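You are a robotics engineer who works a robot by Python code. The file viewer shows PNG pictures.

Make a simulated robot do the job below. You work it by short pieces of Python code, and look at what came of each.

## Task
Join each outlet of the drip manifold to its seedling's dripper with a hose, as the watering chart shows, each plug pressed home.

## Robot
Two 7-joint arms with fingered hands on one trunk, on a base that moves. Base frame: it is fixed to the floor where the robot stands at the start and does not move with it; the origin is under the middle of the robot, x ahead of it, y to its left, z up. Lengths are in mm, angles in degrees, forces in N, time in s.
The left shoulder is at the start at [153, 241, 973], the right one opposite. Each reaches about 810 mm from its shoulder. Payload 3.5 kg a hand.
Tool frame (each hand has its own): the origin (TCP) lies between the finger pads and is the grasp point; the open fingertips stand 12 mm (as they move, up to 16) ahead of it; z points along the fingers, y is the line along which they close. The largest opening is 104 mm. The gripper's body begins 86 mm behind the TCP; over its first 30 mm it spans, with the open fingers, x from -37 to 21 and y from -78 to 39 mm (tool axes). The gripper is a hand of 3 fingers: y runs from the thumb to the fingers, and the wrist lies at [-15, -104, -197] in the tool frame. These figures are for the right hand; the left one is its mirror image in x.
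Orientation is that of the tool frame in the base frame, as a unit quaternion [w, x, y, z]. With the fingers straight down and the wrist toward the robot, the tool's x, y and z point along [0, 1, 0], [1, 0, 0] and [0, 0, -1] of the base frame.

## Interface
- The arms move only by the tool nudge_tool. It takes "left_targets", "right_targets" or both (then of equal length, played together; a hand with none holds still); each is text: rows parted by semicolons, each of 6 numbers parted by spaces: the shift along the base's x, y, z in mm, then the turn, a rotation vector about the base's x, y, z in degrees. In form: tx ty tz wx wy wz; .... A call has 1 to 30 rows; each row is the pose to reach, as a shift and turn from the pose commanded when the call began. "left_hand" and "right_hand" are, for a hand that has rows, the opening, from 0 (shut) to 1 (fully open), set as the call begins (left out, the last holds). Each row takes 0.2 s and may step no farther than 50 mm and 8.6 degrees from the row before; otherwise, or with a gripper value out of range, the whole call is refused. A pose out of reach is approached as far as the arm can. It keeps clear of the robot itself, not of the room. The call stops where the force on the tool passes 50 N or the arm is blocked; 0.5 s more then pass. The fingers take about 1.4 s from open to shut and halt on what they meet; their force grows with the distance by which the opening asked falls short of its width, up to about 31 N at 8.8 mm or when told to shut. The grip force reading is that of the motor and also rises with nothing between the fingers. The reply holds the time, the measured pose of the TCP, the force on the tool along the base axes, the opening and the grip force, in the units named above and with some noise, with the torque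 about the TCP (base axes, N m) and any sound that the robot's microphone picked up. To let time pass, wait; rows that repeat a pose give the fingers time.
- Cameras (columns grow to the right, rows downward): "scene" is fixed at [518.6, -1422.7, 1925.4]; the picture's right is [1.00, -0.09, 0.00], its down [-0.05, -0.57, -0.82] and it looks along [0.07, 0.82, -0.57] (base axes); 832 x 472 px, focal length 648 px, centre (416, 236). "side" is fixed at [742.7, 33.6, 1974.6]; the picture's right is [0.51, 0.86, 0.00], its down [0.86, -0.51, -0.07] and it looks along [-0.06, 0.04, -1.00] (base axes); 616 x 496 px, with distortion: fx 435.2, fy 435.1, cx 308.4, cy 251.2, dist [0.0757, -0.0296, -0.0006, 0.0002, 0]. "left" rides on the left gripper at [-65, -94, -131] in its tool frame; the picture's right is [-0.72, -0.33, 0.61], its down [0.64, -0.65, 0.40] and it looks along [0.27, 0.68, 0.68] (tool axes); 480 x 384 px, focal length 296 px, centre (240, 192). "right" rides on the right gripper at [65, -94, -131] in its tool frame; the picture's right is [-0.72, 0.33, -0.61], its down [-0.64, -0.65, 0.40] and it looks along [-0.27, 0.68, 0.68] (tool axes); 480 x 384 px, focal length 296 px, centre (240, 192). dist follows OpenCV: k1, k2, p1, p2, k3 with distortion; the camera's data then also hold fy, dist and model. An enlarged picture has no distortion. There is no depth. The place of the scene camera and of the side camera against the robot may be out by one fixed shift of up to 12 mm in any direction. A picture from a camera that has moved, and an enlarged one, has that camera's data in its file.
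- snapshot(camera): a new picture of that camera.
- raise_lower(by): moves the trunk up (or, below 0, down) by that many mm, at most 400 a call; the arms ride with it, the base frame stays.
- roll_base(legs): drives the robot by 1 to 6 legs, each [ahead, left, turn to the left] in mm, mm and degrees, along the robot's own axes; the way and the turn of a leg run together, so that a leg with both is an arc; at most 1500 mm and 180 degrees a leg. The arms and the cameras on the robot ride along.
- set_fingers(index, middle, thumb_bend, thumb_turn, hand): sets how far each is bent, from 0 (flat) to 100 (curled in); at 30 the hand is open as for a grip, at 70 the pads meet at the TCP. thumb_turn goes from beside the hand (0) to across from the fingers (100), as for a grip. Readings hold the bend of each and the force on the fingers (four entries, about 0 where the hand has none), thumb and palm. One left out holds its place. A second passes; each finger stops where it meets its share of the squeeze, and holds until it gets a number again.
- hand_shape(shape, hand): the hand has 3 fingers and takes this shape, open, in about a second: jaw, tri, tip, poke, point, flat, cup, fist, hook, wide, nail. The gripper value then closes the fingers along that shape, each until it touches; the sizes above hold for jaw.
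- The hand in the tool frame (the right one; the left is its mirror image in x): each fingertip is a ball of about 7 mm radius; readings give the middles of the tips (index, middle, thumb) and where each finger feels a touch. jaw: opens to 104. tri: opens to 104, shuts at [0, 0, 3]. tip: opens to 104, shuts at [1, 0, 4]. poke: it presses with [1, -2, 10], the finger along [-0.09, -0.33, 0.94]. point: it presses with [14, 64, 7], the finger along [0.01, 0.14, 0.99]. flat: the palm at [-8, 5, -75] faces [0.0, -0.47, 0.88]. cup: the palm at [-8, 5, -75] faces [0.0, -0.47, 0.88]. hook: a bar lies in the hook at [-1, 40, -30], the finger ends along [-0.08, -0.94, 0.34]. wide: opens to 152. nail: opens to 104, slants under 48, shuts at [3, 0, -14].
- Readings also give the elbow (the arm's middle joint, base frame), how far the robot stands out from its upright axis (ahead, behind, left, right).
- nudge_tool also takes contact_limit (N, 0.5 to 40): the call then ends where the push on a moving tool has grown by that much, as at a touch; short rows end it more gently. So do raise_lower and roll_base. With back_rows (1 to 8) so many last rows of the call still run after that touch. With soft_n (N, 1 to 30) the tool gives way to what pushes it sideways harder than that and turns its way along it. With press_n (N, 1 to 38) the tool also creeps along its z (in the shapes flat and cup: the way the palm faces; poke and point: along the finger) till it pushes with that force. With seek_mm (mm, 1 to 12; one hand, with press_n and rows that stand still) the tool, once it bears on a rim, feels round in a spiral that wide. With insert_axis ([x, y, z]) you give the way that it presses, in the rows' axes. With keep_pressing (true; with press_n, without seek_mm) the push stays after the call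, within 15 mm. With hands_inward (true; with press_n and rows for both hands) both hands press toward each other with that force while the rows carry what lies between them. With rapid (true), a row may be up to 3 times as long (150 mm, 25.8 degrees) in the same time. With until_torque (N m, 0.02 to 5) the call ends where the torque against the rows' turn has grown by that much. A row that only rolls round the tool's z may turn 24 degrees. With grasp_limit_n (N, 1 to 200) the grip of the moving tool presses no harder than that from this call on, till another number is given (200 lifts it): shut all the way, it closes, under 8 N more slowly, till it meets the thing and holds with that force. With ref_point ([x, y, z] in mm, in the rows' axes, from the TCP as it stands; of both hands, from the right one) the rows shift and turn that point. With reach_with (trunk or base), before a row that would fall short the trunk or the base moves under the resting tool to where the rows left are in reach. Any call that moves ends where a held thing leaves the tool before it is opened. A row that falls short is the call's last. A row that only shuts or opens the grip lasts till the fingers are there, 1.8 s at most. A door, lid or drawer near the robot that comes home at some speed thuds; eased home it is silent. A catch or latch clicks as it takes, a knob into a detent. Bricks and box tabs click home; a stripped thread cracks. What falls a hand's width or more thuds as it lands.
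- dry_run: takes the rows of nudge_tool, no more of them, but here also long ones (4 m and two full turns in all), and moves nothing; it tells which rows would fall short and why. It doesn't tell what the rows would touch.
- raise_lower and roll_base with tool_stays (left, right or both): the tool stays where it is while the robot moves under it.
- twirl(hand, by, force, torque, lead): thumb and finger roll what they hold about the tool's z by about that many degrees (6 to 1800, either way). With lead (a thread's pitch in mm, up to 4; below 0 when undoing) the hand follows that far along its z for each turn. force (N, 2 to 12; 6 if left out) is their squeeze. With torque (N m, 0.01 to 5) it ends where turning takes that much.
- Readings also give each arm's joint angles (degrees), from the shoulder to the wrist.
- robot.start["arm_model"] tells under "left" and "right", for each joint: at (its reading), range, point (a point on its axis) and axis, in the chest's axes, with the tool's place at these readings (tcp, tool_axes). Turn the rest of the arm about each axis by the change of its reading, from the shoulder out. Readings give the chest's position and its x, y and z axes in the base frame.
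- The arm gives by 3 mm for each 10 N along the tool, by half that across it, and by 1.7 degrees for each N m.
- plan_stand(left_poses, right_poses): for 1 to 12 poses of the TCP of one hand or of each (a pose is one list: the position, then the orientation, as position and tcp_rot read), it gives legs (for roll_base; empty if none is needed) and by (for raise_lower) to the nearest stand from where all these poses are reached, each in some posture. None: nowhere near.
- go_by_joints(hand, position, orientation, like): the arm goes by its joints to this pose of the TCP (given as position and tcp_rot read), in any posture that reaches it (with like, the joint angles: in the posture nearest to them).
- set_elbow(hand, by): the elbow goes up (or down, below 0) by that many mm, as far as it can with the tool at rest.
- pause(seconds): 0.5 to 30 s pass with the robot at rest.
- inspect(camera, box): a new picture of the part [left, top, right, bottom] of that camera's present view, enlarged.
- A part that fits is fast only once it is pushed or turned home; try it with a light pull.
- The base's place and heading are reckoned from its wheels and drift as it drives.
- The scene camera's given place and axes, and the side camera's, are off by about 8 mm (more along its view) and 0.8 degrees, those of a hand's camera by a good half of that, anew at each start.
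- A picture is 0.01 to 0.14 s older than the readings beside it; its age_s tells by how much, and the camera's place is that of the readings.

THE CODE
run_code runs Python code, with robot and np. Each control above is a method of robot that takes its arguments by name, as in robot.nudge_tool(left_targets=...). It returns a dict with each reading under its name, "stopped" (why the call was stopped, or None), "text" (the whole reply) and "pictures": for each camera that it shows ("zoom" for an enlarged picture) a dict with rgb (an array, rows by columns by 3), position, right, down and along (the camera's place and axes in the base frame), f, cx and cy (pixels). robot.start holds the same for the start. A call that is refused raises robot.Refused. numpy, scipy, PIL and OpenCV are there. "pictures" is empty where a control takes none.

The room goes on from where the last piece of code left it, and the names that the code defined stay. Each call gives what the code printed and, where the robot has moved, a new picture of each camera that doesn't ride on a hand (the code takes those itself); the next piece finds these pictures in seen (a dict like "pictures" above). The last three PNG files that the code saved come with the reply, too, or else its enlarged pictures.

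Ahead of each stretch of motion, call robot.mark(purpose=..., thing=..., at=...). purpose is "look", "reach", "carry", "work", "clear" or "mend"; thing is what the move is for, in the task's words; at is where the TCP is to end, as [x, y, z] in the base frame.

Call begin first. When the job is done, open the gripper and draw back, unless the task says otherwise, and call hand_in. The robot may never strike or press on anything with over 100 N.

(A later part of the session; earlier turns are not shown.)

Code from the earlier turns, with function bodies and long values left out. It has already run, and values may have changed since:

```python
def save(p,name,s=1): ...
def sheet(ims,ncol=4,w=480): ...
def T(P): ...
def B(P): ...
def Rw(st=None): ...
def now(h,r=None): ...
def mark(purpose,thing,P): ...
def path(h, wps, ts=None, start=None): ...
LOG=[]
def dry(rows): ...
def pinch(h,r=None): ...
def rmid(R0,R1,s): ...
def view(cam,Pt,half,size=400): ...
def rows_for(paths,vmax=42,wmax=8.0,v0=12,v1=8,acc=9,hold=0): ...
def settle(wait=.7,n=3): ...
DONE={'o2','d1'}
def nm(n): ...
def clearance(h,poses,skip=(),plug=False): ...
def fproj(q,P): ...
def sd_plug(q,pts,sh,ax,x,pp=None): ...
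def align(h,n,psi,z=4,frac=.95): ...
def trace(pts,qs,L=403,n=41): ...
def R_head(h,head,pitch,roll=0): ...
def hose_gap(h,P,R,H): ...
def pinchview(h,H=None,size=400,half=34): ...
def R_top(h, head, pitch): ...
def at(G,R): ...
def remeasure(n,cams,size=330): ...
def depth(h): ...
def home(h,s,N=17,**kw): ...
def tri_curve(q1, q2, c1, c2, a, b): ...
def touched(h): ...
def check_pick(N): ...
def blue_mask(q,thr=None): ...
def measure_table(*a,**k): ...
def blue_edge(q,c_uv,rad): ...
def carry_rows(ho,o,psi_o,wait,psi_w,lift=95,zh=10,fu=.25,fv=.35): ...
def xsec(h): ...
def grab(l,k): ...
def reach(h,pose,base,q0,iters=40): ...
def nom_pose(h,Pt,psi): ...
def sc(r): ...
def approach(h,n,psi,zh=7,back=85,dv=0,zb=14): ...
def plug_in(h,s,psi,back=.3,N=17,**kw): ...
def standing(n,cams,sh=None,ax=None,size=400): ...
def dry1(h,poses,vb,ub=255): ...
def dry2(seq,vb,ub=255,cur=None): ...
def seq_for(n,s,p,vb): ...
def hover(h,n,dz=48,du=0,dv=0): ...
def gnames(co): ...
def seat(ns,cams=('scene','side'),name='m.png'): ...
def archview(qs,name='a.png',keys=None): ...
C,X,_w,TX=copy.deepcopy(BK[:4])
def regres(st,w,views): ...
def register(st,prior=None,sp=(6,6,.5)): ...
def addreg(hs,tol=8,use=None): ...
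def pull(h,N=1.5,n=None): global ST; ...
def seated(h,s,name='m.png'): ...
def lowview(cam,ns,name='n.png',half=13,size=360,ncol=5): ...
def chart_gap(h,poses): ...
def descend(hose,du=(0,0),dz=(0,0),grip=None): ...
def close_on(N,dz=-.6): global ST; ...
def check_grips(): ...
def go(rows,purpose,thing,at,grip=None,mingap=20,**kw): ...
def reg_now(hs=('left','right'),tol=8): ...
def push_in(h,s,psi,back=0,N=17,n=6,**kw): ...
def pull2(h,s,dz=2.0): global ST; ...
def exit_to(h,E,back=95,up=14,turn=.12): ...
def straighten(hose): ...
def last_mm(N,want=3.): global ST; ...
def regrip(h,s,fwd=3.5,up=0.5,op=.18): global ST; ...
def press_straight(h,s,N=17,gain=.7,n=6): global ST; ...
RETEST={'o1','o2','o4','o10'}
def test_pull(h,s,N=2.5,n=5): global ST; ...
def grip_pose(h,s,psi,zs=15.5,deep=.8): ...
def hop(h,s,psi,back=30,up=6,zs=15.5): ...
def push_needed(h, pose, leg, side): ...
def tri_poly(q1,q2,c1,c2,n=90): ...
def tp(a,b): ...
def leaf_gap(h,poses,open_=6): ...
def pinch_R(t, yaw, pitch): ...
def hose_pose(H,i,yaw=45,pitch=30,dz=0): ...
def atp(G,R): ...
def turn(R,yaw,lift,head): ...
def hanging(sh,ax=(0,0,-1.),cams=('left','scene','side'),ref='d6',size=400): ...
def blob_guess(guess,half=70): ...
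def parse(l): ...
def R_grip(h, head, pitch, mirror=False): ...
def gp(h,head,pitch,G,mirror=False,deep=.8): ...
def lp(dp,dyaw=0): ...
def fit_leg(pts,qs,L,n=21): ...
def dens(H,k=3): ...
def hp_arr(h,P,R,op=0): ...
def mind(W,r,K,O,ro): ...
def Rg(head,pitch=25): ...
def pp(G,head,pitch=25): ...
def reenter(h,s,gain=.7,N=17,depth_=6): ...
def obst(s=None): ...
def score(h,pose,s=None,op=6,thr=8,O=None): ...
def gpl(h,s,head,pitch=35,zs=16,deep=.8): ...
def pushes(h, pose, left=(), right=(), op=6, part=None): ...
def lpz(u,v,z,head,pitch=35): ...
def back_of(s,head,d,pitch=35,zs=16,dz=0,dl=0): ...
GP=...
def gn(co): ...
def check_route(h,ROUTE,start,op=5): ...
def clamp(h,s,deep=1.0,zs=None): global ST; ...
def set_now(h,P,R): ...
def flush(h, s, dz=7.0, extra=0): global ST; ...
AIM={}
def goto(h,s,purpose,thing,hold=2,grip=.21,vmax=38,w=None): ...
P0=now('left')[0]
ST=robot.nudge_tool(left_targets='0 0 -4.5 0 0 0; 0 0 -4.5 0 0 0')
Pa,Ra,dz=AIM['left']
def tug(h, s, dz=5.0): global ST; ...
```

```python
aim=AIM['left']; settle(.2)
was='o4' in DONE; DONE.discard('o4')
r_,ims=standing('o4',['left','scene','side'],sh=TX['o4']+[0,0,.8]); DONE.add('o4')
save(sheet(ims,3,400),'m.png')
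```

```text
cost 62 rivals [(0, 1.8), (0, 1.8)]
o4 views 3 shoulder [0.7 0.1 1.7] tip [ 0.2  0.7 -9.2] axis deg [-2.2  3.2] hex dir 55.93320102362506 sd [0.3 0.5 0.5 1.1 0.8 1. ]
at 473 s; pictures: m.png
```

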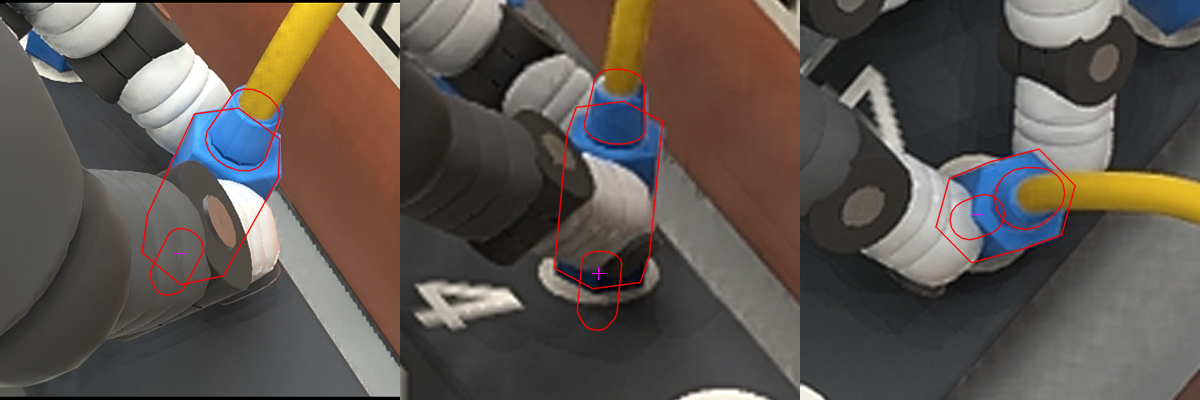

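```python
def press_back(h,s,up,dz=10.):
    global ST
    Pa,Ra,_=AIM[h]; z=up+dz; mark('work',f'press the plug in {nm(s)} flush',now(h)[0]-[0,0,4])
    ST=robot.nudge_tool(**{h+'_targets':'; '.join(f'0 0 {-z*k:.2f} 0 0 0' for k in (.5,1,1))}); LOG.append(ST['text'])
    print('press back: F',T(ST[h+'_wrist_force']),'w',ST[h+'_grip_width'],ST[h+'_gripper_force'],'heard',ST.get('heard'),ST['stopped'])
    AIM[h]=(Pa-[0,0,z],Ra,dz); return not ST.get('heard')
if press_back('left','o4',5.3):
    goto('left','o2','reach','the plug in outlet 2, to test it')
    seat(['o4'],name='n.png')
```

```text
press back: F [-4.5  0.8 11.4] w 5.5 30.7 heard None None
t 476.7 stopped None {}
  l pinch [809.6 237.7 848.2] F [ 0.4 -0.1  0.4] w 23.4 g 0.1 tips [[-0.1, 18.5, 4.1], [-0.2, -19.7, 2.5]] q [16, 44, -33, 97, -22, -62, 151]
  r pinch [ 649.2 -620.5  847.9] F [-0.2 -0.5 -0.5] w 25.0 g 0.2 tips [[-0.1, 17.0, 4.0], [0.3, -19.9, 3.9]] q [51, 78, -88, 123, 2, -72, 64]
left []
pinch - socket [ 0.5  0.2 18. ] heard None [0.0, 0.0, 0.0, 0.0, 0.0, 0.0]
  cost 33 rivals []
o4 views 2 shoulder [0.5 0.1 1.3] tip [ 0.1  0.2 -9.7] axis deg [-2.3  0.4] hex dir 59.2632572145564 sd [0.3 0.5 0.6 0.5 0.3 0.7]
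at 477 s; pictures: scene, side, m.png, n.png
```

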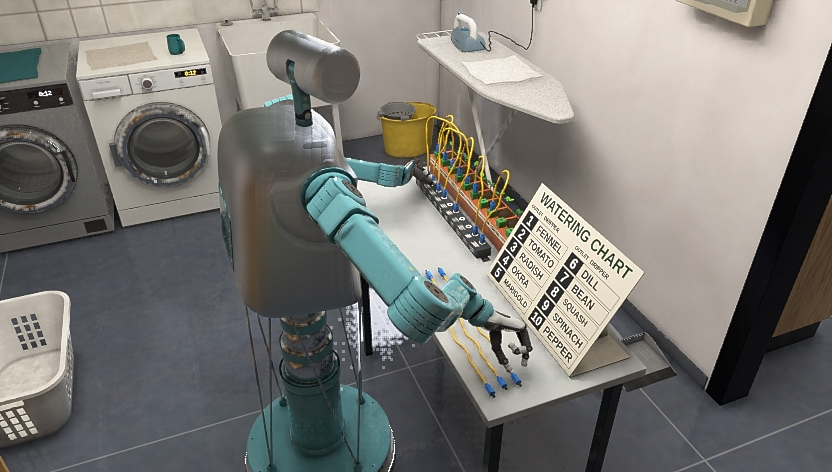

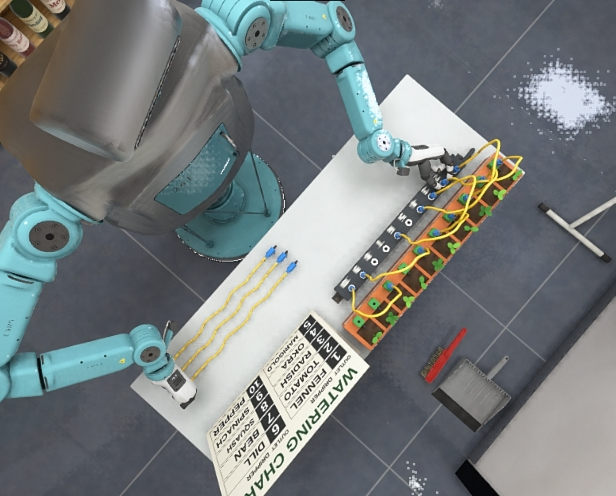

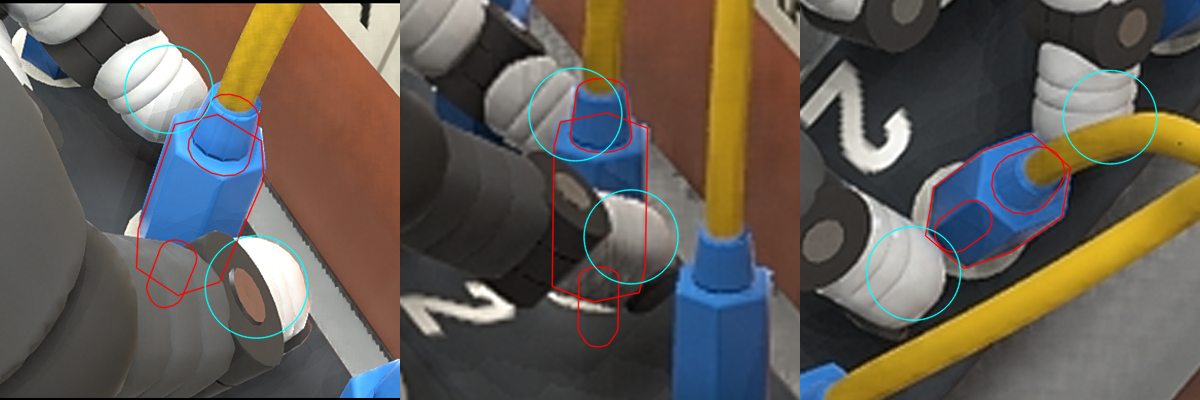

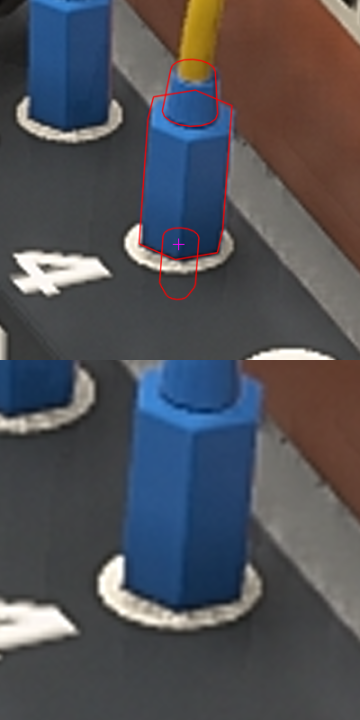

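```python
clamp('left','o2',zs=16.5)
if ST['left_gripper_force']>20: print(tug('left','o2',dz=3.0))
```

```text
t 477.8 stopped None {}
  l pinch [810.5 239.6 846.5] F [-0.8 -0.5  0.5] w 13.1 g 26.2 tips [[0.4, 16.4, 5.0], [1.3, -11.7, 2.8]]
[1.1, 0.0, 0.0, 0.0, 1.5, 0.0]
left grip: from shoulder 16.5 plug ahead of tips -1.2 w 13.1
tug: moved [-0.1 -1.7 -0.7] F [ 0.7  0.5 -6.6] mean [ 1.1 -0.1 -6.3] w 11.4 heard None None
True
at 479 s; pictures: scene, side
```

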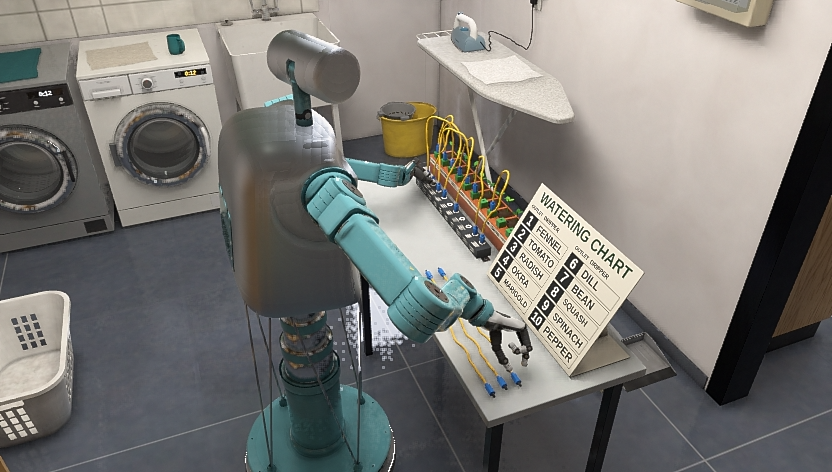

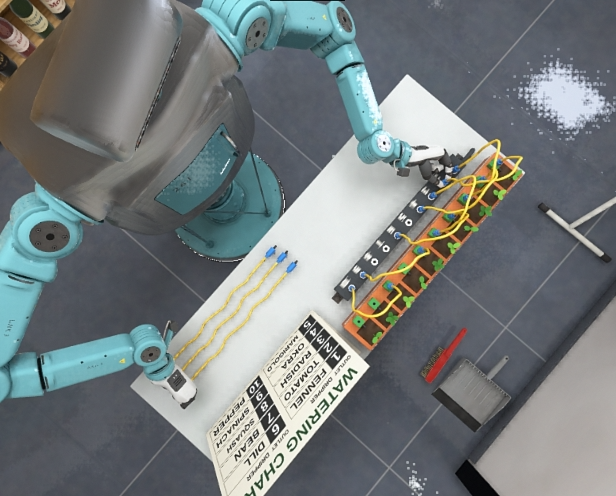

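```python
AIM['left']=(AIM['left'][0],AIM['left'][1],-1.0)
goto('left','o1','reach','the plug in outlet 1, to test it')
seat(['o2'],name='n.png')
d=pinch('left')-TX['o1']
if np.linalg.norm(d[:2])<4:
    clamp('left','o1',zs=16.5)
    if ST['left_gripper_force']>20: print(tug('left','o1',dz=2.6))
```

```text
t 481.1 stopped None {}
  l pinch [809.7 283.  845.1] F [-0.5  0.7  0.8] w 22.1 g 0.0 tips [[0.3, 17.8, 3.1], [0.9, -19.7, 3.2]] q [11, 47, -24, 93, -18, -49, 146]
  r pinch [ 650.4 -619.3  848.4] F [-0.3 -0.1  0.6] w 25.0 g 0.0 tips [[-0.1, 17.0, 4.0], [0.3, -19.9, 3.9]] q [51, 78, -88, 123, 2, -72, 65]
left []
pinch - socket [ 0.6 -0.6 15. ] heard None [0.0, 0.0, 0.0, 0.1, 0.0, 0.0]
  cost 38 rivals [(14, 3.7), (14, 3.7)]
o2 views 2 shoulder [-0.1  0.1  1.3] tip [-0.3  0.4 -9.7] axis deg [-1.2  1.6] hex dir 58.48643469550313 sd [0.3 0.6 0.7 0.5 0.3 0.9]
t 482.1 stopped None {}
  l pinch [811.4 286.1 845.8] F [-0.3  1.1  0.3] w 12.9 g 31.0 tips [[0.1, 15.6, 3.7], [0.7, -10.3, 3.3]]
[10.3, 0.0, 0.1, 0.0, 9.4, 0.0]
left grip: from shoulder 15.5 plug ahead of tips -1.8 w 12.9
tug: moved [-1.3 -1.2 -0.6] F [-0.2 -0.3 -5.9] mean [-0.2 -0.2 -5.4] w 10.3 heard None None
True
at 483 s; pictures: scene, side, m.png, n.png
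```

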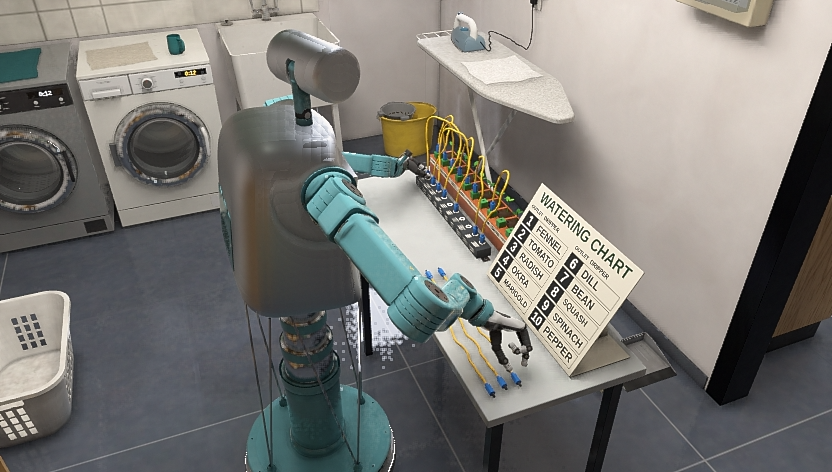

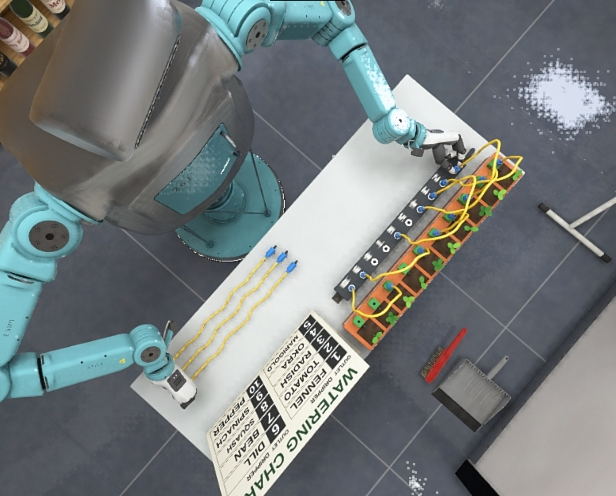

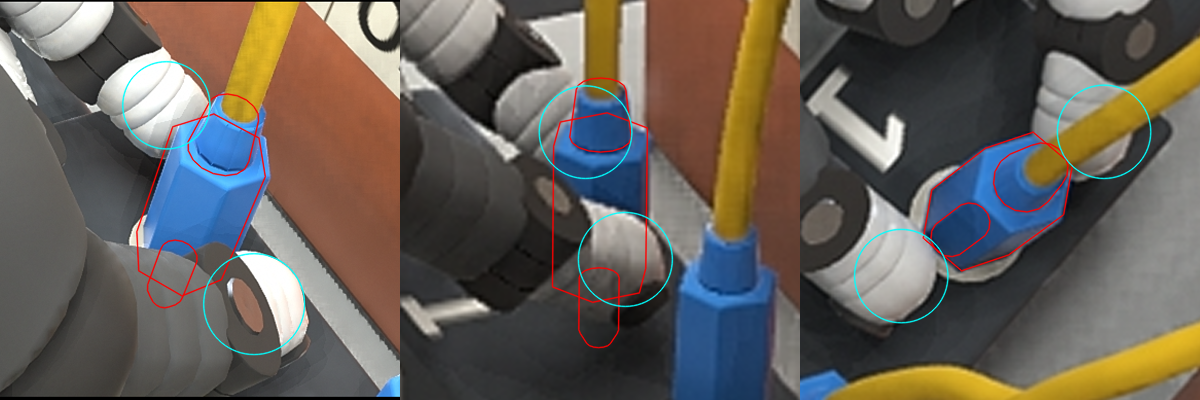

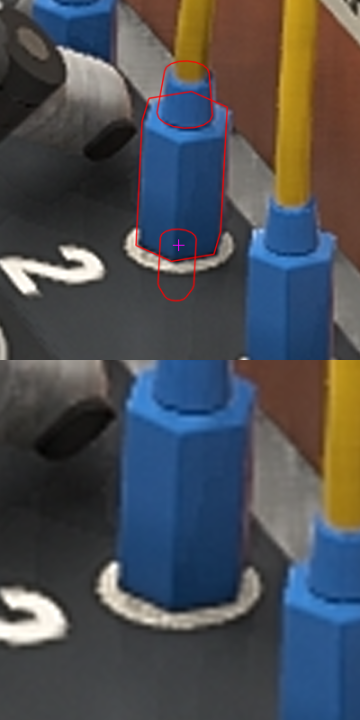

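```python
AIM['left']=(AIM['left'][0],AIM['left'][1],-1.0)
goto('left','d2','reach','the plug in the OKRA dripper, to test it')
seat(['o1'],name='n.png')
```

```text
t 486.1 stopped None {}
  l pinch [869.8 281.3 910.9] F [-0.8  1.5 -0.9] w 21.3 g 0.1 tips [[0.4, 18.3, 4.1], [0.9, -19.5, 2.9]] q [45, 65, -58, 81, 29, -19, 111]
  r pinch [ 650.5 -618.9  848.4] F [0.9 0.  0.3] w 25.0 g 0.0 tips [[-0.1, 17.0, 4.0], [0.3, -19.9, 3.9]] q [51, 78, -88, 123, 2, -72, 65]
left []
pinch - socket [-0.4  1.8 18.3] heard None [0.0, 0.1, 0.0, 0.0, 0.0, 0.1]
  cost 36 rivals [(12, 2.5), (12, 2.5)]
o1 views 2 shoulder [ 0.2 -0.   1.1] tip [-0.5  0.4 -9.9] axis deg [-3.5  2.3] hex dir 58.41600269308724 sd [0.3 0.6 0.7 0.4 0.3 0.8]
at 486 s; pictures: scene, side, m.png, n.png
```

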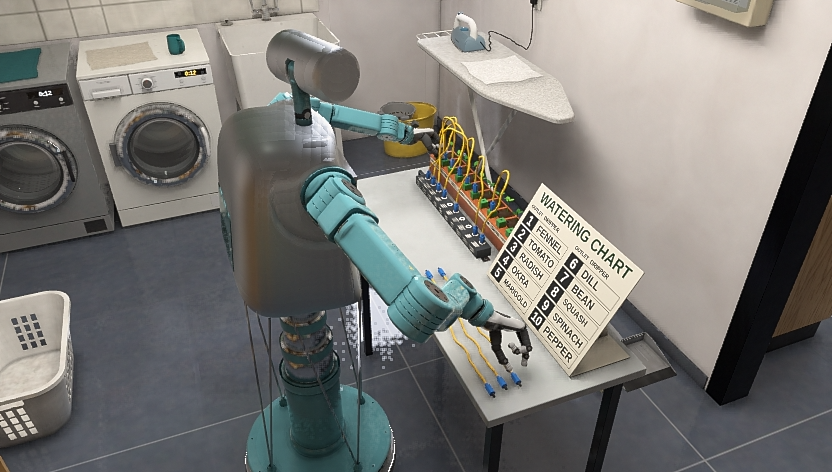

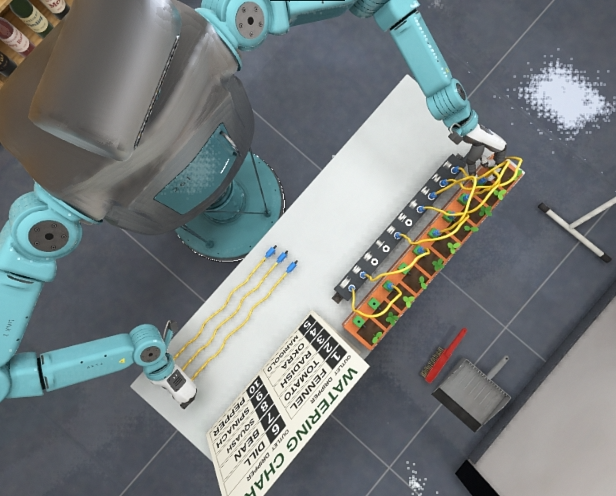

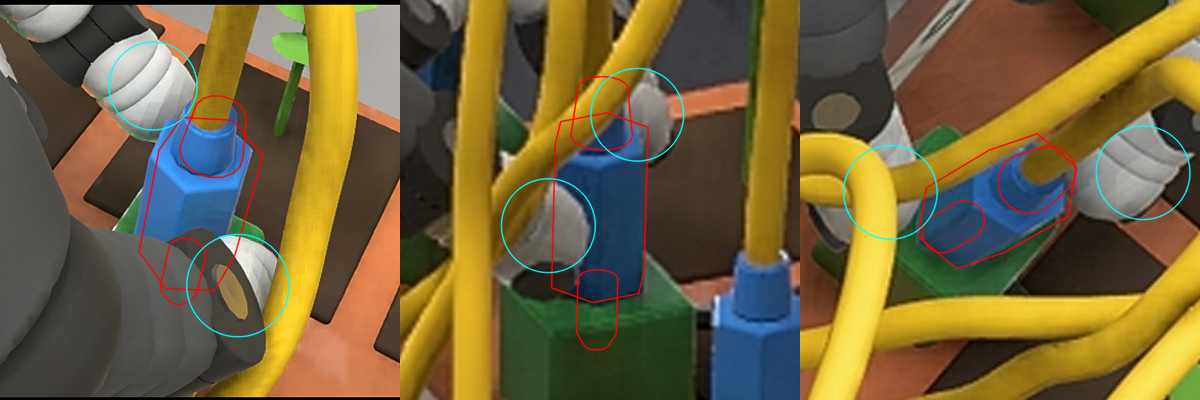

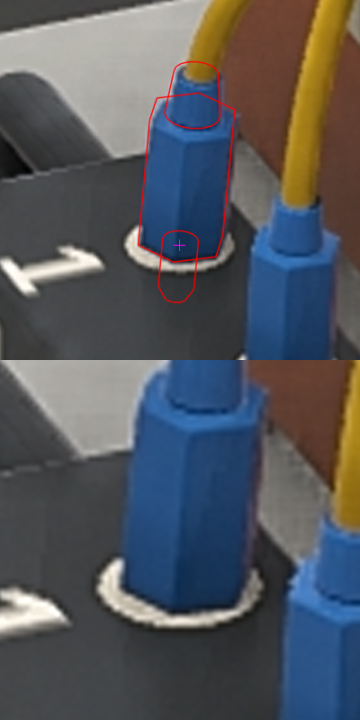

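```python
clamp('left','d2',zs=17.5,deep=.6)
if ST['left_gripper_force']>20: print(tug('left','d2',dz=2.8))
```

```text
t 487.2 stopped None {}
  l pinch [873.2 281.1 910.3] F [0.6 0.8 0.1] w 12.9 g 31.0 tips [[-0.5, 14.8, 4.2], [0.4, -10.5, 2.1]]
[20.1, 0.0, 0.0, 0.0, 19.0, 0.0]
left grip: from shoulder 17.3 plug ahead of tips -1.2 w 12.9
tug: moved [ 0.3 -2.1  1.8] F [ 0.6 -0.2 -4.3] mean [ 0.   0.6 -4.2] w 9.9 heard None None
True
at 488 s; pictures: scene, side
```

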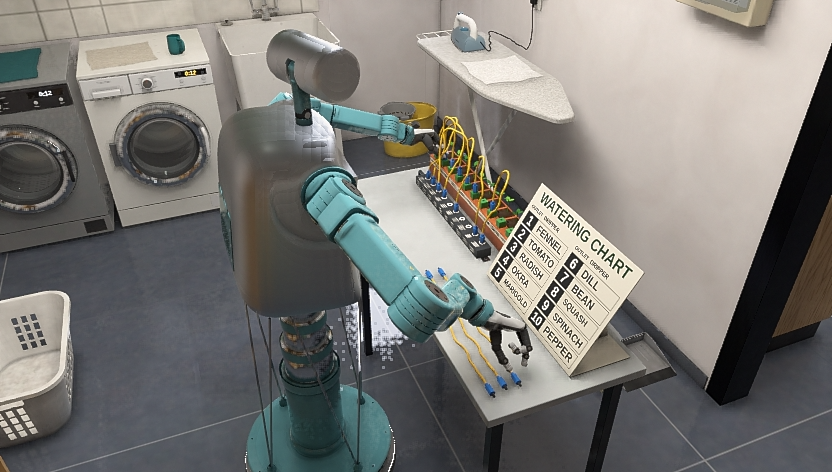

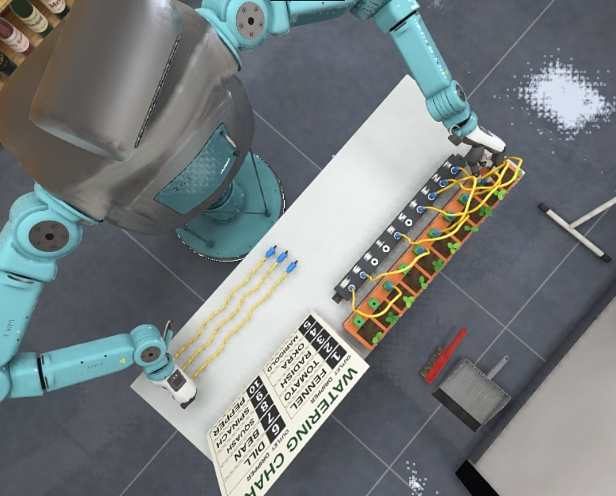

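```python
def press_back(h,s,up,dz=11.,back=1.8):
    global ST
    Pa,Ra,_=AIM[h]; z=up+dz; mark('work',f'press the plug in {nm(s)} flush',now(h)[0]-[0,0,4])
    hd=Ra[:,2]*[1,1,0]; hd/=np.linalg.norm(hd); d=Rw().T@B(-hd*back)
    ST=robot.nudge_tool(**{h+'_targets':'; '.join(f'{d[0]*j:.2f} {d[1]*j:.2f} {-z*k:.2f} 0 0 0' for j,k in ((.3,.5),(1,1),(1,1)))}); LOG.append(ST['text'])
    print('press back: F',T(ST[h+'_wrist_force']),'w',ST[h+'_grip_width'],ST[h+'_gripper_force'],'heard',ST.get('heard'),ST['stopped'],ST[h+'_finger forces'])
    AIM[h]=(Pa-[0,0,z]-hd*back,Ra,dz-1.5); return not ST.get('heard')
print(press_back('left','d2',2.8))
EL=hover('left','B3L',40)
W_=[back_of('d2',-44,20,42,18,2),back_of('d2',-44,45,42,18,3),lpz(795,342,910,-40,41),lpz(735,290,905,-28),lpz(715,140,890,-20),(np.array([690,-60,885.]),rmid(R_grip('left',-20,35),EL[1],.45)),(EL[0]+[6,35,18],rmid(R_grip('left',-20,35),EL[1],.9)),EL]
Pa,Ra,dz=AIM['left']; r=rows_for({'left':path('left',W_,start=(Pa+[0,0,dz],Ra))},vmax=44,v0=7,v1=8,acc=7)
print(len(r['left']),dry(r)[:200],clearance('left',r['left'],skip=('d2',)))
```

```text
press back: F [-1.2  0.7 10.6] w 10.0 30.9 heard None None [30.3, 0.1, 0.0, 0.1, 31.2, 0.0]
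True
27 left hand would fall short: row 27 (row 27: the arm would meet the robot's body; short by 6.0 mm and 1.0 degrees; another posture of the arm reaches the last pose; with reach_with the robot looks for  {'plug d1': (4, 'middle', 0), 'hose o2': (5, 'middle', 0), 'hose o4': (10, 'index', 0), 'hose o1': (-9, 'thumb', 0)}
at 489 s; pictures: scene, side
```

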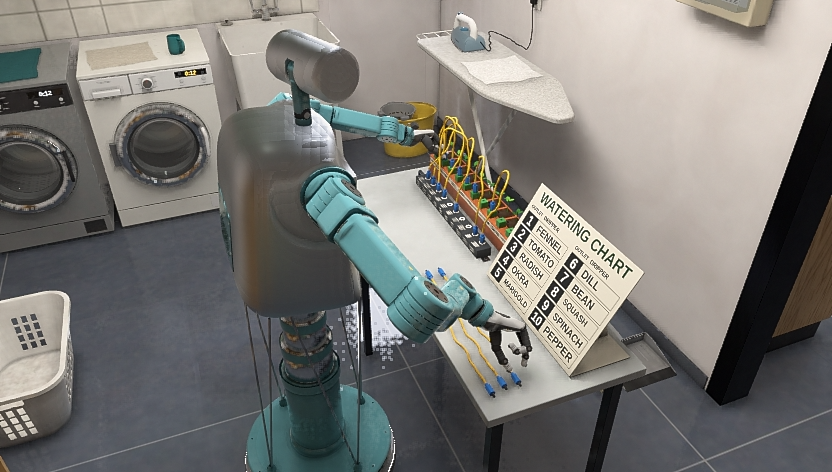

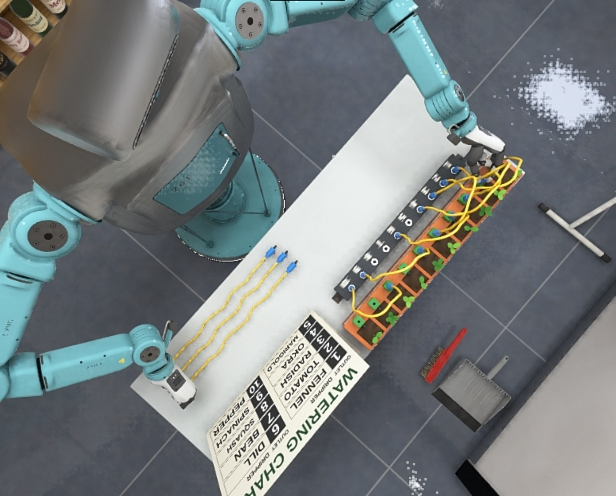

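```python
W_=[back_of('d2',-44,20,42,18,2),back_of('d2',-44,45,42,18,3),lpz(795,342,908,-40,41),lpz(755,315,880,-27),lpz(752,262,858,-14)]
goto('left',None,'clear','let go of the OKRA plug',w=W_)
seat(['o1','o2','o3','o4','d1','d2'],name='m.png')
ims=[view('left',TX[n]+[0,0,3],12,450) for n in ('o1','o2','o3','o4','o6')]
save(sheet([q['rgb'] for q in ims if q is not None],4,450),'n.png')
```

```text
t 492.3 stopped None {}
  l pinch [750.8 261.1 856.6] F [ 0.  -1.2  0.3] w 23.7 g 0.1 tips [[0.6, 17.9, 3.8], [-0.8, -19.2, 3.1]] q [-6, 44, -13, 109, -23, -54, 144]
  r pinch [ 650.5 -619.3  848.2] F [ 0.3 -0.1  0.2] w 25.0 g 0.1 tips [[-0.1, 17.0, 4.0], [0.3, -19.9, 3.9]] q [51, 78, -88, 123, 2, -72, 65]
  cost 44 rivals [(18, 1.7), (18, 1.7)]
o1 views 2 shoulder [-0.2 -0.1  1. ] tip [ -0.2  -0.2 -10. ] axis deg [ 0.1 -0.5] hex dir 56.624314403024485 sd [0.3 0.6 0.7 0.6 0.4 1.4]
  cost 35 rivals []
o2 views 2 shoulder [-0.   0.1  1.3] tip [-0.2  0.4 -9.7] axis deg [-1.1  1.6] hex dir 59.73000677105355 sd [0.3 0.6 0.7 0.5 0.3 0.9]
  cost 37 rivals []
o3 views 2 shoulder [0.  0.3 0.9] tip [ -0.   -0.1 -10.1] axis deg [-0.1 -1.9] hex dir 59.715808284215534 sd [0.3 0.5 0.6 0.5 0.3 0.9]
  cost 32 rivals []
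o4 views 2 shoulder [0.5 0.1 1.3] tip [ 0.   0.2 -9.7] axis deg [-2.2  0.6] hex dir 59.50520343533628 sd [0.3 0.5 0.6 0.5 0.3 0.7]
  cost 46 rivals []
d1 views 2 shoulder [-0.2  0.1  1. ] tip [ -0.2   0.5 -10. ] axis deg [0.1 2.4] hex dir 49.42680842859194 sd [0.3 0.6 0.7 0.6 0.3 1.5]
  cost 40 rivals [(2, 1.0), (2, 1.0)]
d2 views 2 shoulder [-0.3 -0.2  0.6] tip [  0.    0.3 -10.4] axis deg [1.6 2.5] hex dir 10.398911174295336 sd [0.3 0.6 0.6 0.5 0.3 0.7]
at 492 s; pictures: scene, side, m.png, n.png
```

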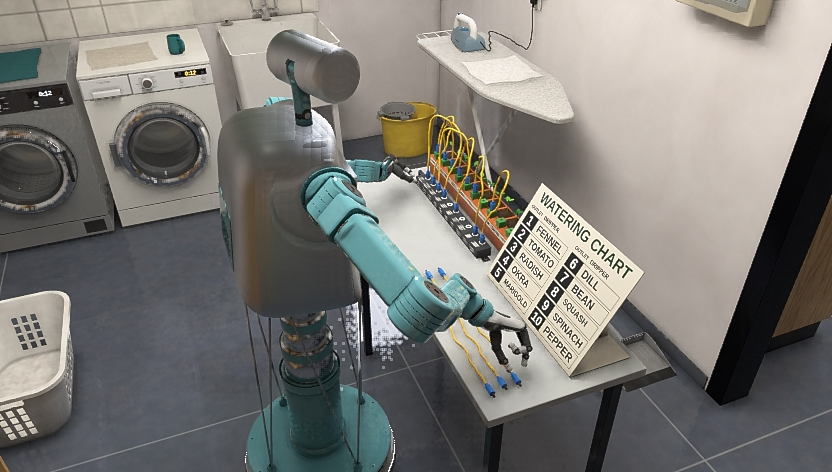

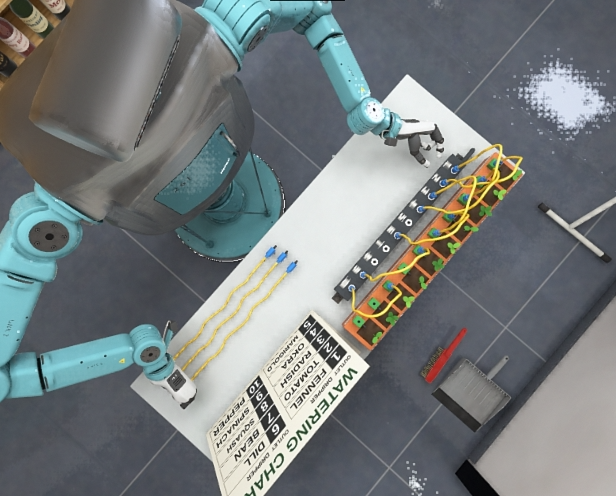

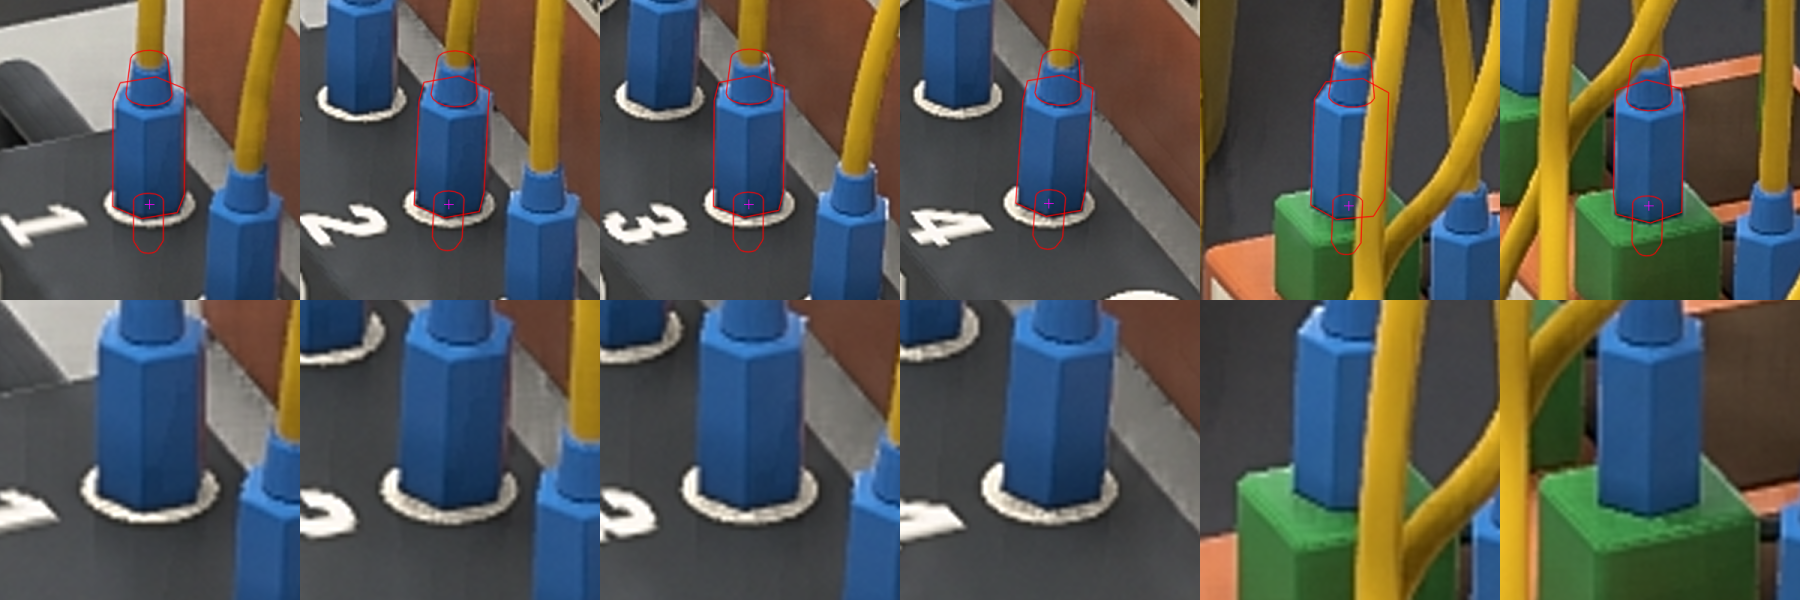

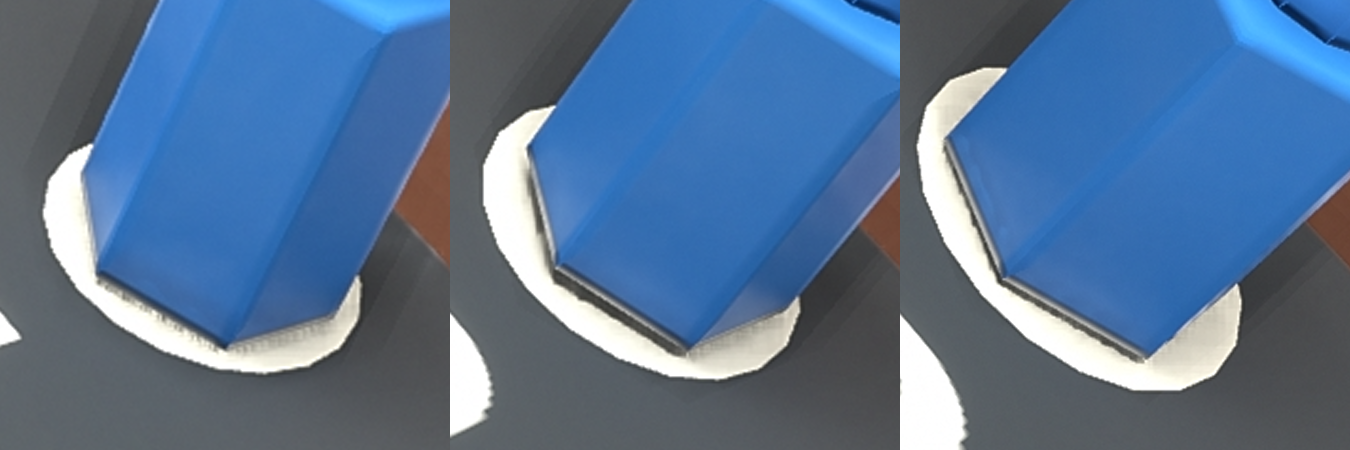

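```python
def press_flush(h,s,zs=16.5,dz=13.):
    clamp(h,s,zs=zs)
    if ST[h+'_gripper_force']<20: return False
    P0,R0=now(h); F=T(ST[h+'_wrist_force']); AIM[h]=(P0-F*.4,R0,0)
    return press_back(h,s,0,dz=dz,back=2.2)
goto('left','o2','work','press the plug in outlet 2 flush',hold=0,w=[back_of('o2',-11,22,dz=3),GP['o2']])
if np.linalg.norm((pinch('left')-TX['o2'])[:2])<4 and press_flush('left','o2'):
    GP['o3']=gpl('left','o3',-10)
    goto('left','o3','work','press the plug in outlet 3 flush',w=[back_of('o2',-10,20,dz=2),lpz(779,219,849,-10),back_of('o3',-10,20,dz=2),GP['o3']])
    seat(['o2'],name='n.png')
```

```text
t 493.8 stopped None {}
  l pinch [810.3 238.4 847.2] F [-0.  -0.4  0.4] w 23.7 g 0.0 tips [[0.6, 17.9, 3.8], [-0.8, -19.2, 3.1]] q [10, 34, -19, 97, -25, -57, 140]
  r pinch [ 650.5 -619.1  848.1] F [-0.   0.5 -0.4] w 25.0 g 0.0 tips [[-0.1, 17.0, 4.0], [0.3, -19.9, 3.9]] q [51, 78, -88, 123, 2, -72, 65]
left []
pinch - socket [ 1.2  0.9 17. ] heard None [0.0, 0.1, 0.1, 0.0, 0.0, 0.0]
t 494.9 stopped None {}
  l pinch [809.7 239.4 846. ] F [0.6 1.1 0.7] w 11.3 g 31.1 tips [[-0.1, 15.4, 3.9], [0.5, -11.3, 3.5]]
[5.2, 0.1, 0.0, 0.1, 3.9, 0.0]
left grip: from shoulder 15.5 plug ahead of tips -0.2 w 11.3
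press back: F [-1.8  1.  15.5] w 10.8 31.3 heard None None [31.3, 0.1, 0.1, 0.1, 31.1, 0.0]
t 498.2 stopped None {}
  l pinch [809.4 191.9 845.7] F [-0.1 -0.8  0.8] w 23.2 g 0.1 tips [[0.0, 19.3, 4.1], [0.1, -18.6, 3.6]] q [11, 29, -23, 99, -30, -63, 139]
  r pinch [ 650.5 -619.2  848.2] F [ 0.  -0.5  0.9] w 25.0 g 0.0 tips [[-0.1, 17.0, 4.0], [0.3, -19.9, 3.9]] q [51, 78, -88, 123, 2, -72, 65]
left []
pinch - socket [ 0.3  0.4 15.5] heard None [0.0, 0.0, 0.0, 0.1, 0.0, 0.0]
  cost 45 rivals [(2, 4.3), (3, 4.3)]
o2 views 2 shoulder [ 0.2  0.6 -0.6] tip [  0.3   0.5 -11.6] axis deg [ 0.4 -0.7] hex dir 56.35020028886748 sd [0.3 0.6 0.7 0.8 0.6 2. ]
at 498 s; pictures: scene, side, m.png, n.png
```

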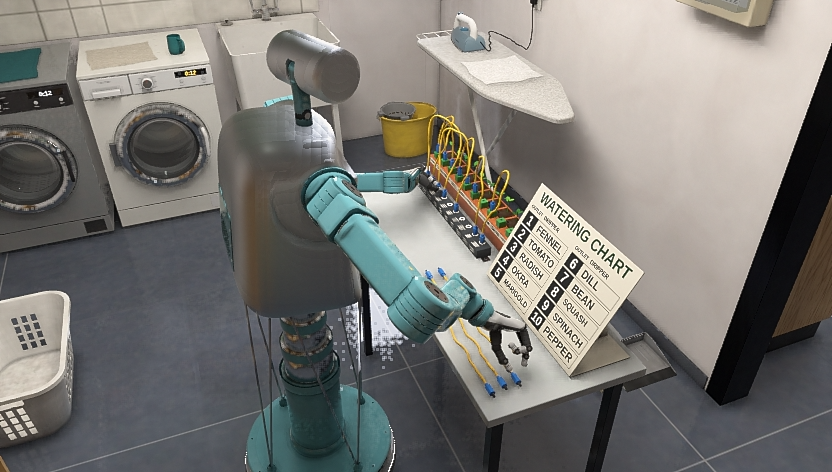

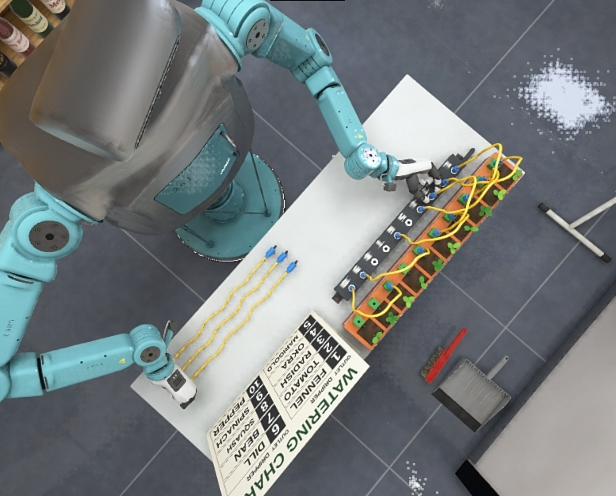

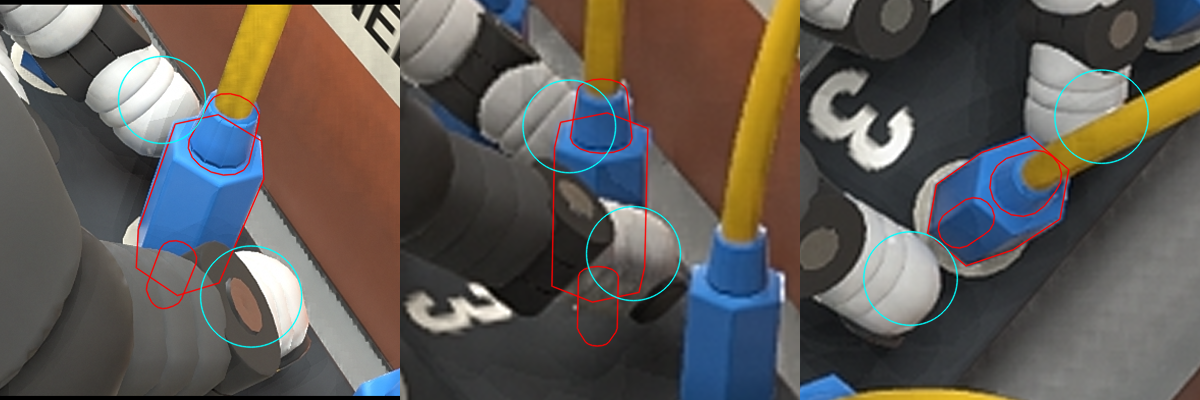

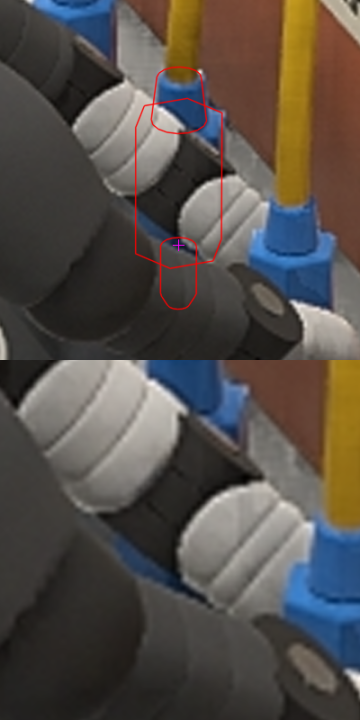

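```python
if press_flush('left','o3'):
    goto('left','o4','work','press the plug in outlet 4 flush',w=[back_of('o3',-10,20,dz=2),lpz(779,173,849,-10),back_of('o4',-10,20,dz=2),GP['o4']])
    if np.linalg.norm((pinch('left')-TX['o4'])[:2])<4: print(press_flush('left','o4'))
EL=hover('left','B3L',40); Rm=R_grip('left',-12,35)
W_=[back_of('o4',-10,22,dz=2),lpz(745,125,862,-12),(np.array([700,-30,885.]),rmid(Rm,EL[1],.4)),(EL[0]+[8,35,20],rmid(Rm,EL[1],.9)),EL]
Pa,Ra,dz=AIM['left']; r=rows_for({'left':path('left',W_,start=(Pa+[0,0,dz],Ra))},vmax=44,v0=7,v1=8,acc=7)
off=now('left')[0]-Pa
print(len(r['left']),dry({'left':[(P+off,R) for P,R in r['left']]})[:300],clearance('left',r['left'],skip=('o4',)))
```

```text
t 499.2 stopped None {}
  l pinch [810.3 194.3 846.7] F [-0.2  2.1  1.2] w 8.5 g 30.8 tips [[0.0, 14.5, 3.9], [1.1, -10.2, 2.1]]
[16.8, 0.0, 0.0, 0.0, 14.4, 0.0]
left grip: from shoulder 16.2 plug ahead of tips -1.3 w 8.5
press back: F [-2.1  0.9 17. ] w 7.5 31.0 heard None None [32.9, 0.0, 0.1, 0.0, 31.8, 0.0]
t 502.3 stopped None {}
  l pinch [810.4 146.8 846.2] F [-0.3 -0.1 -0.4] w 21.3 g 0.1 tips [[-0.5, 18.1, 4.3], [-0.4, -18.8, 2.9]] q [12, 24, -26, 99, -35, -67, 139]
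  r pinch [ 650.5 -619.2  848.3] F [-0.2 -0.4 -0.4] w 25.0 g 0.1 tips [[-0.1, 17.0, 4.0], [0.3, -19.9, 3.9]] q [51, 78, -88, 123, 2, -72, 65]
left [('o5', [-0.7, -0.7])]
W [0.7 5.7 0.1] +- [0.4 0.4 0.1] [('l', 'o5', [-0.0, -0.0])]
pinch - socket [ 1.5  0.7 16. ] heard None [0.1, 0.0, 0.0, 0.1, 0.0, 0.0]
t 503.4 stopped None {}
  l pinch [810.5 145.7 845.3] F [-1.   2.9 -0.5] w 8.4 g 31.4 tips [[0.2, 11.6, 4.3], [-0.1, -11.6, 3.0]]
[21.3, 0.0, 0.0, 0.0, 18.2, 0.0]
left grip: from shoulder 14.9 plug ahead of tips -1.8 w 8.4
press back: F [-2.8  3.4 17.1] w 6.8 31.1 heard None None [32.9, 0.0, 0.1, 0.0, 30.5, 0.1]
True
21 left hand would fall short: row 19, 20, 21 (row 19: the arm would meet the robot's body; short by 14.0 mm and 4.0 degrees; another posture of the arm reaches the last pose; with reach_with the robot looks for a place from which the rows are in reach)
left fingertips at the last pose, as now bent (ba {}
at 504 s; pictures: scene, side, m.png
```

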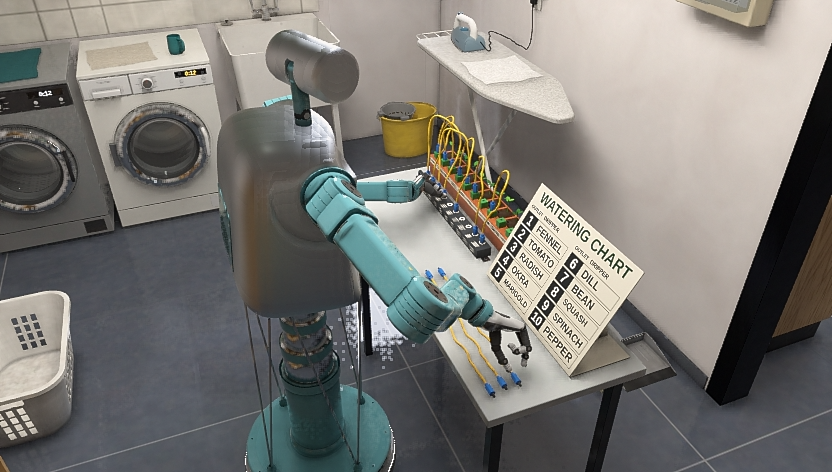

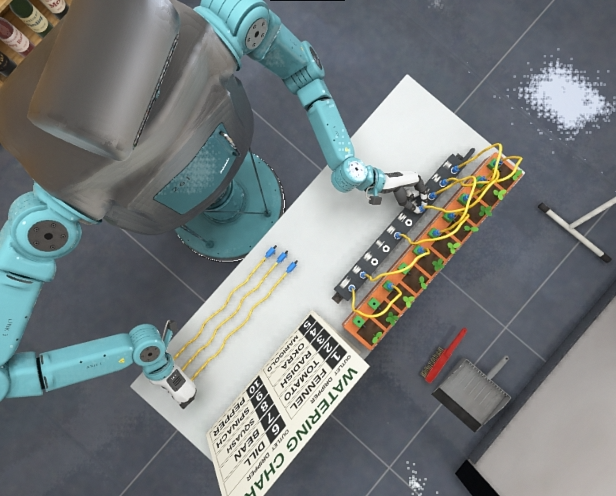

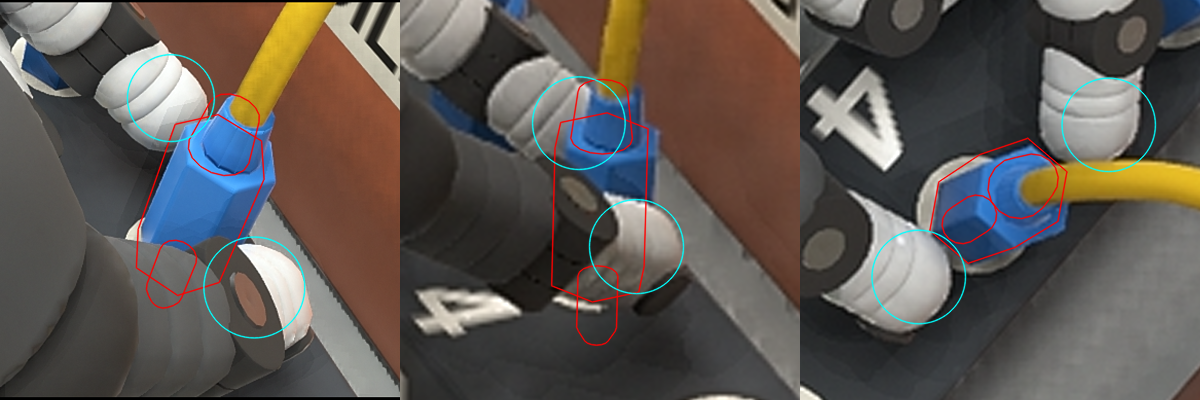

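```python
def try_path(h,W_,start,off,vmax=44):
    r=rows_for({h:path(h,W_,start=start)},vmax=vmax,v0=7,v1=8,acc=7)
    return len(r[h]),dry({h:[(P+off,R) for P,R in r[h]]}).split('\n')[0][:150]
st0=(Pa+[0,0,dz],Ra)
V={}
V['high']=[back_of('o4',-10,22,dz=3),lpz(750,125,885,-12),(np.array([715,0,960.]),rmid(Rm,EL[1],.4)),(EL[0]+[12,45,60],rmid(Rm,EL[1],.9)),EL]
V['early']=[back_of('o4',-10,22,dz=3),lpz(750,135,875,-10),(np.array([725,50,900.]),rmid(Rm,EL[1],.65)),(np.array([700,-70,890.]),rmid(Rm,EL[1],.97)),EL]
V['late']=[back_of('o4',-10,22,dz=3),lpz(750,125,875,-18),lpz(735,-30,895,-30),(np.array([700,-140,890.]),rmid(R_grip('left',-30,35),EL[1],.6)),EL]
V['higher']=[back_of('o4',-10,22,dz=3),lpz(750,130,900,-12),(np.array([725,30,1020.]),rmid(Rm,EL[1],.55)),(np.array([690,-110,990.]),rmid(Rm,EL[1],.92)),(EL[0]+[5,18,50],EL[1]),EL]
for k,W_ in V.items(): print(k,try_path('left',W_,st0,off))
print(ST['left_elbow'],ST['left_joint angles'])
```

```text
high (21, "left hand would fall short: row 17, 18, 19, 20, 21 (row 17: the arm would meet the robot's body; short by 26.0 mm and 7.0 degrees; another posture of ")
early (24, 'every row is in reach')
late (23, 'every row is in reach')
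higher (24, 'every row is in reach')
[295.2, 276.7, 952.7] [11.5, 23.5, -25.8, 98.5, -36.8, -65.4, 140.8]
at 504 s; pictures: scene, side
```

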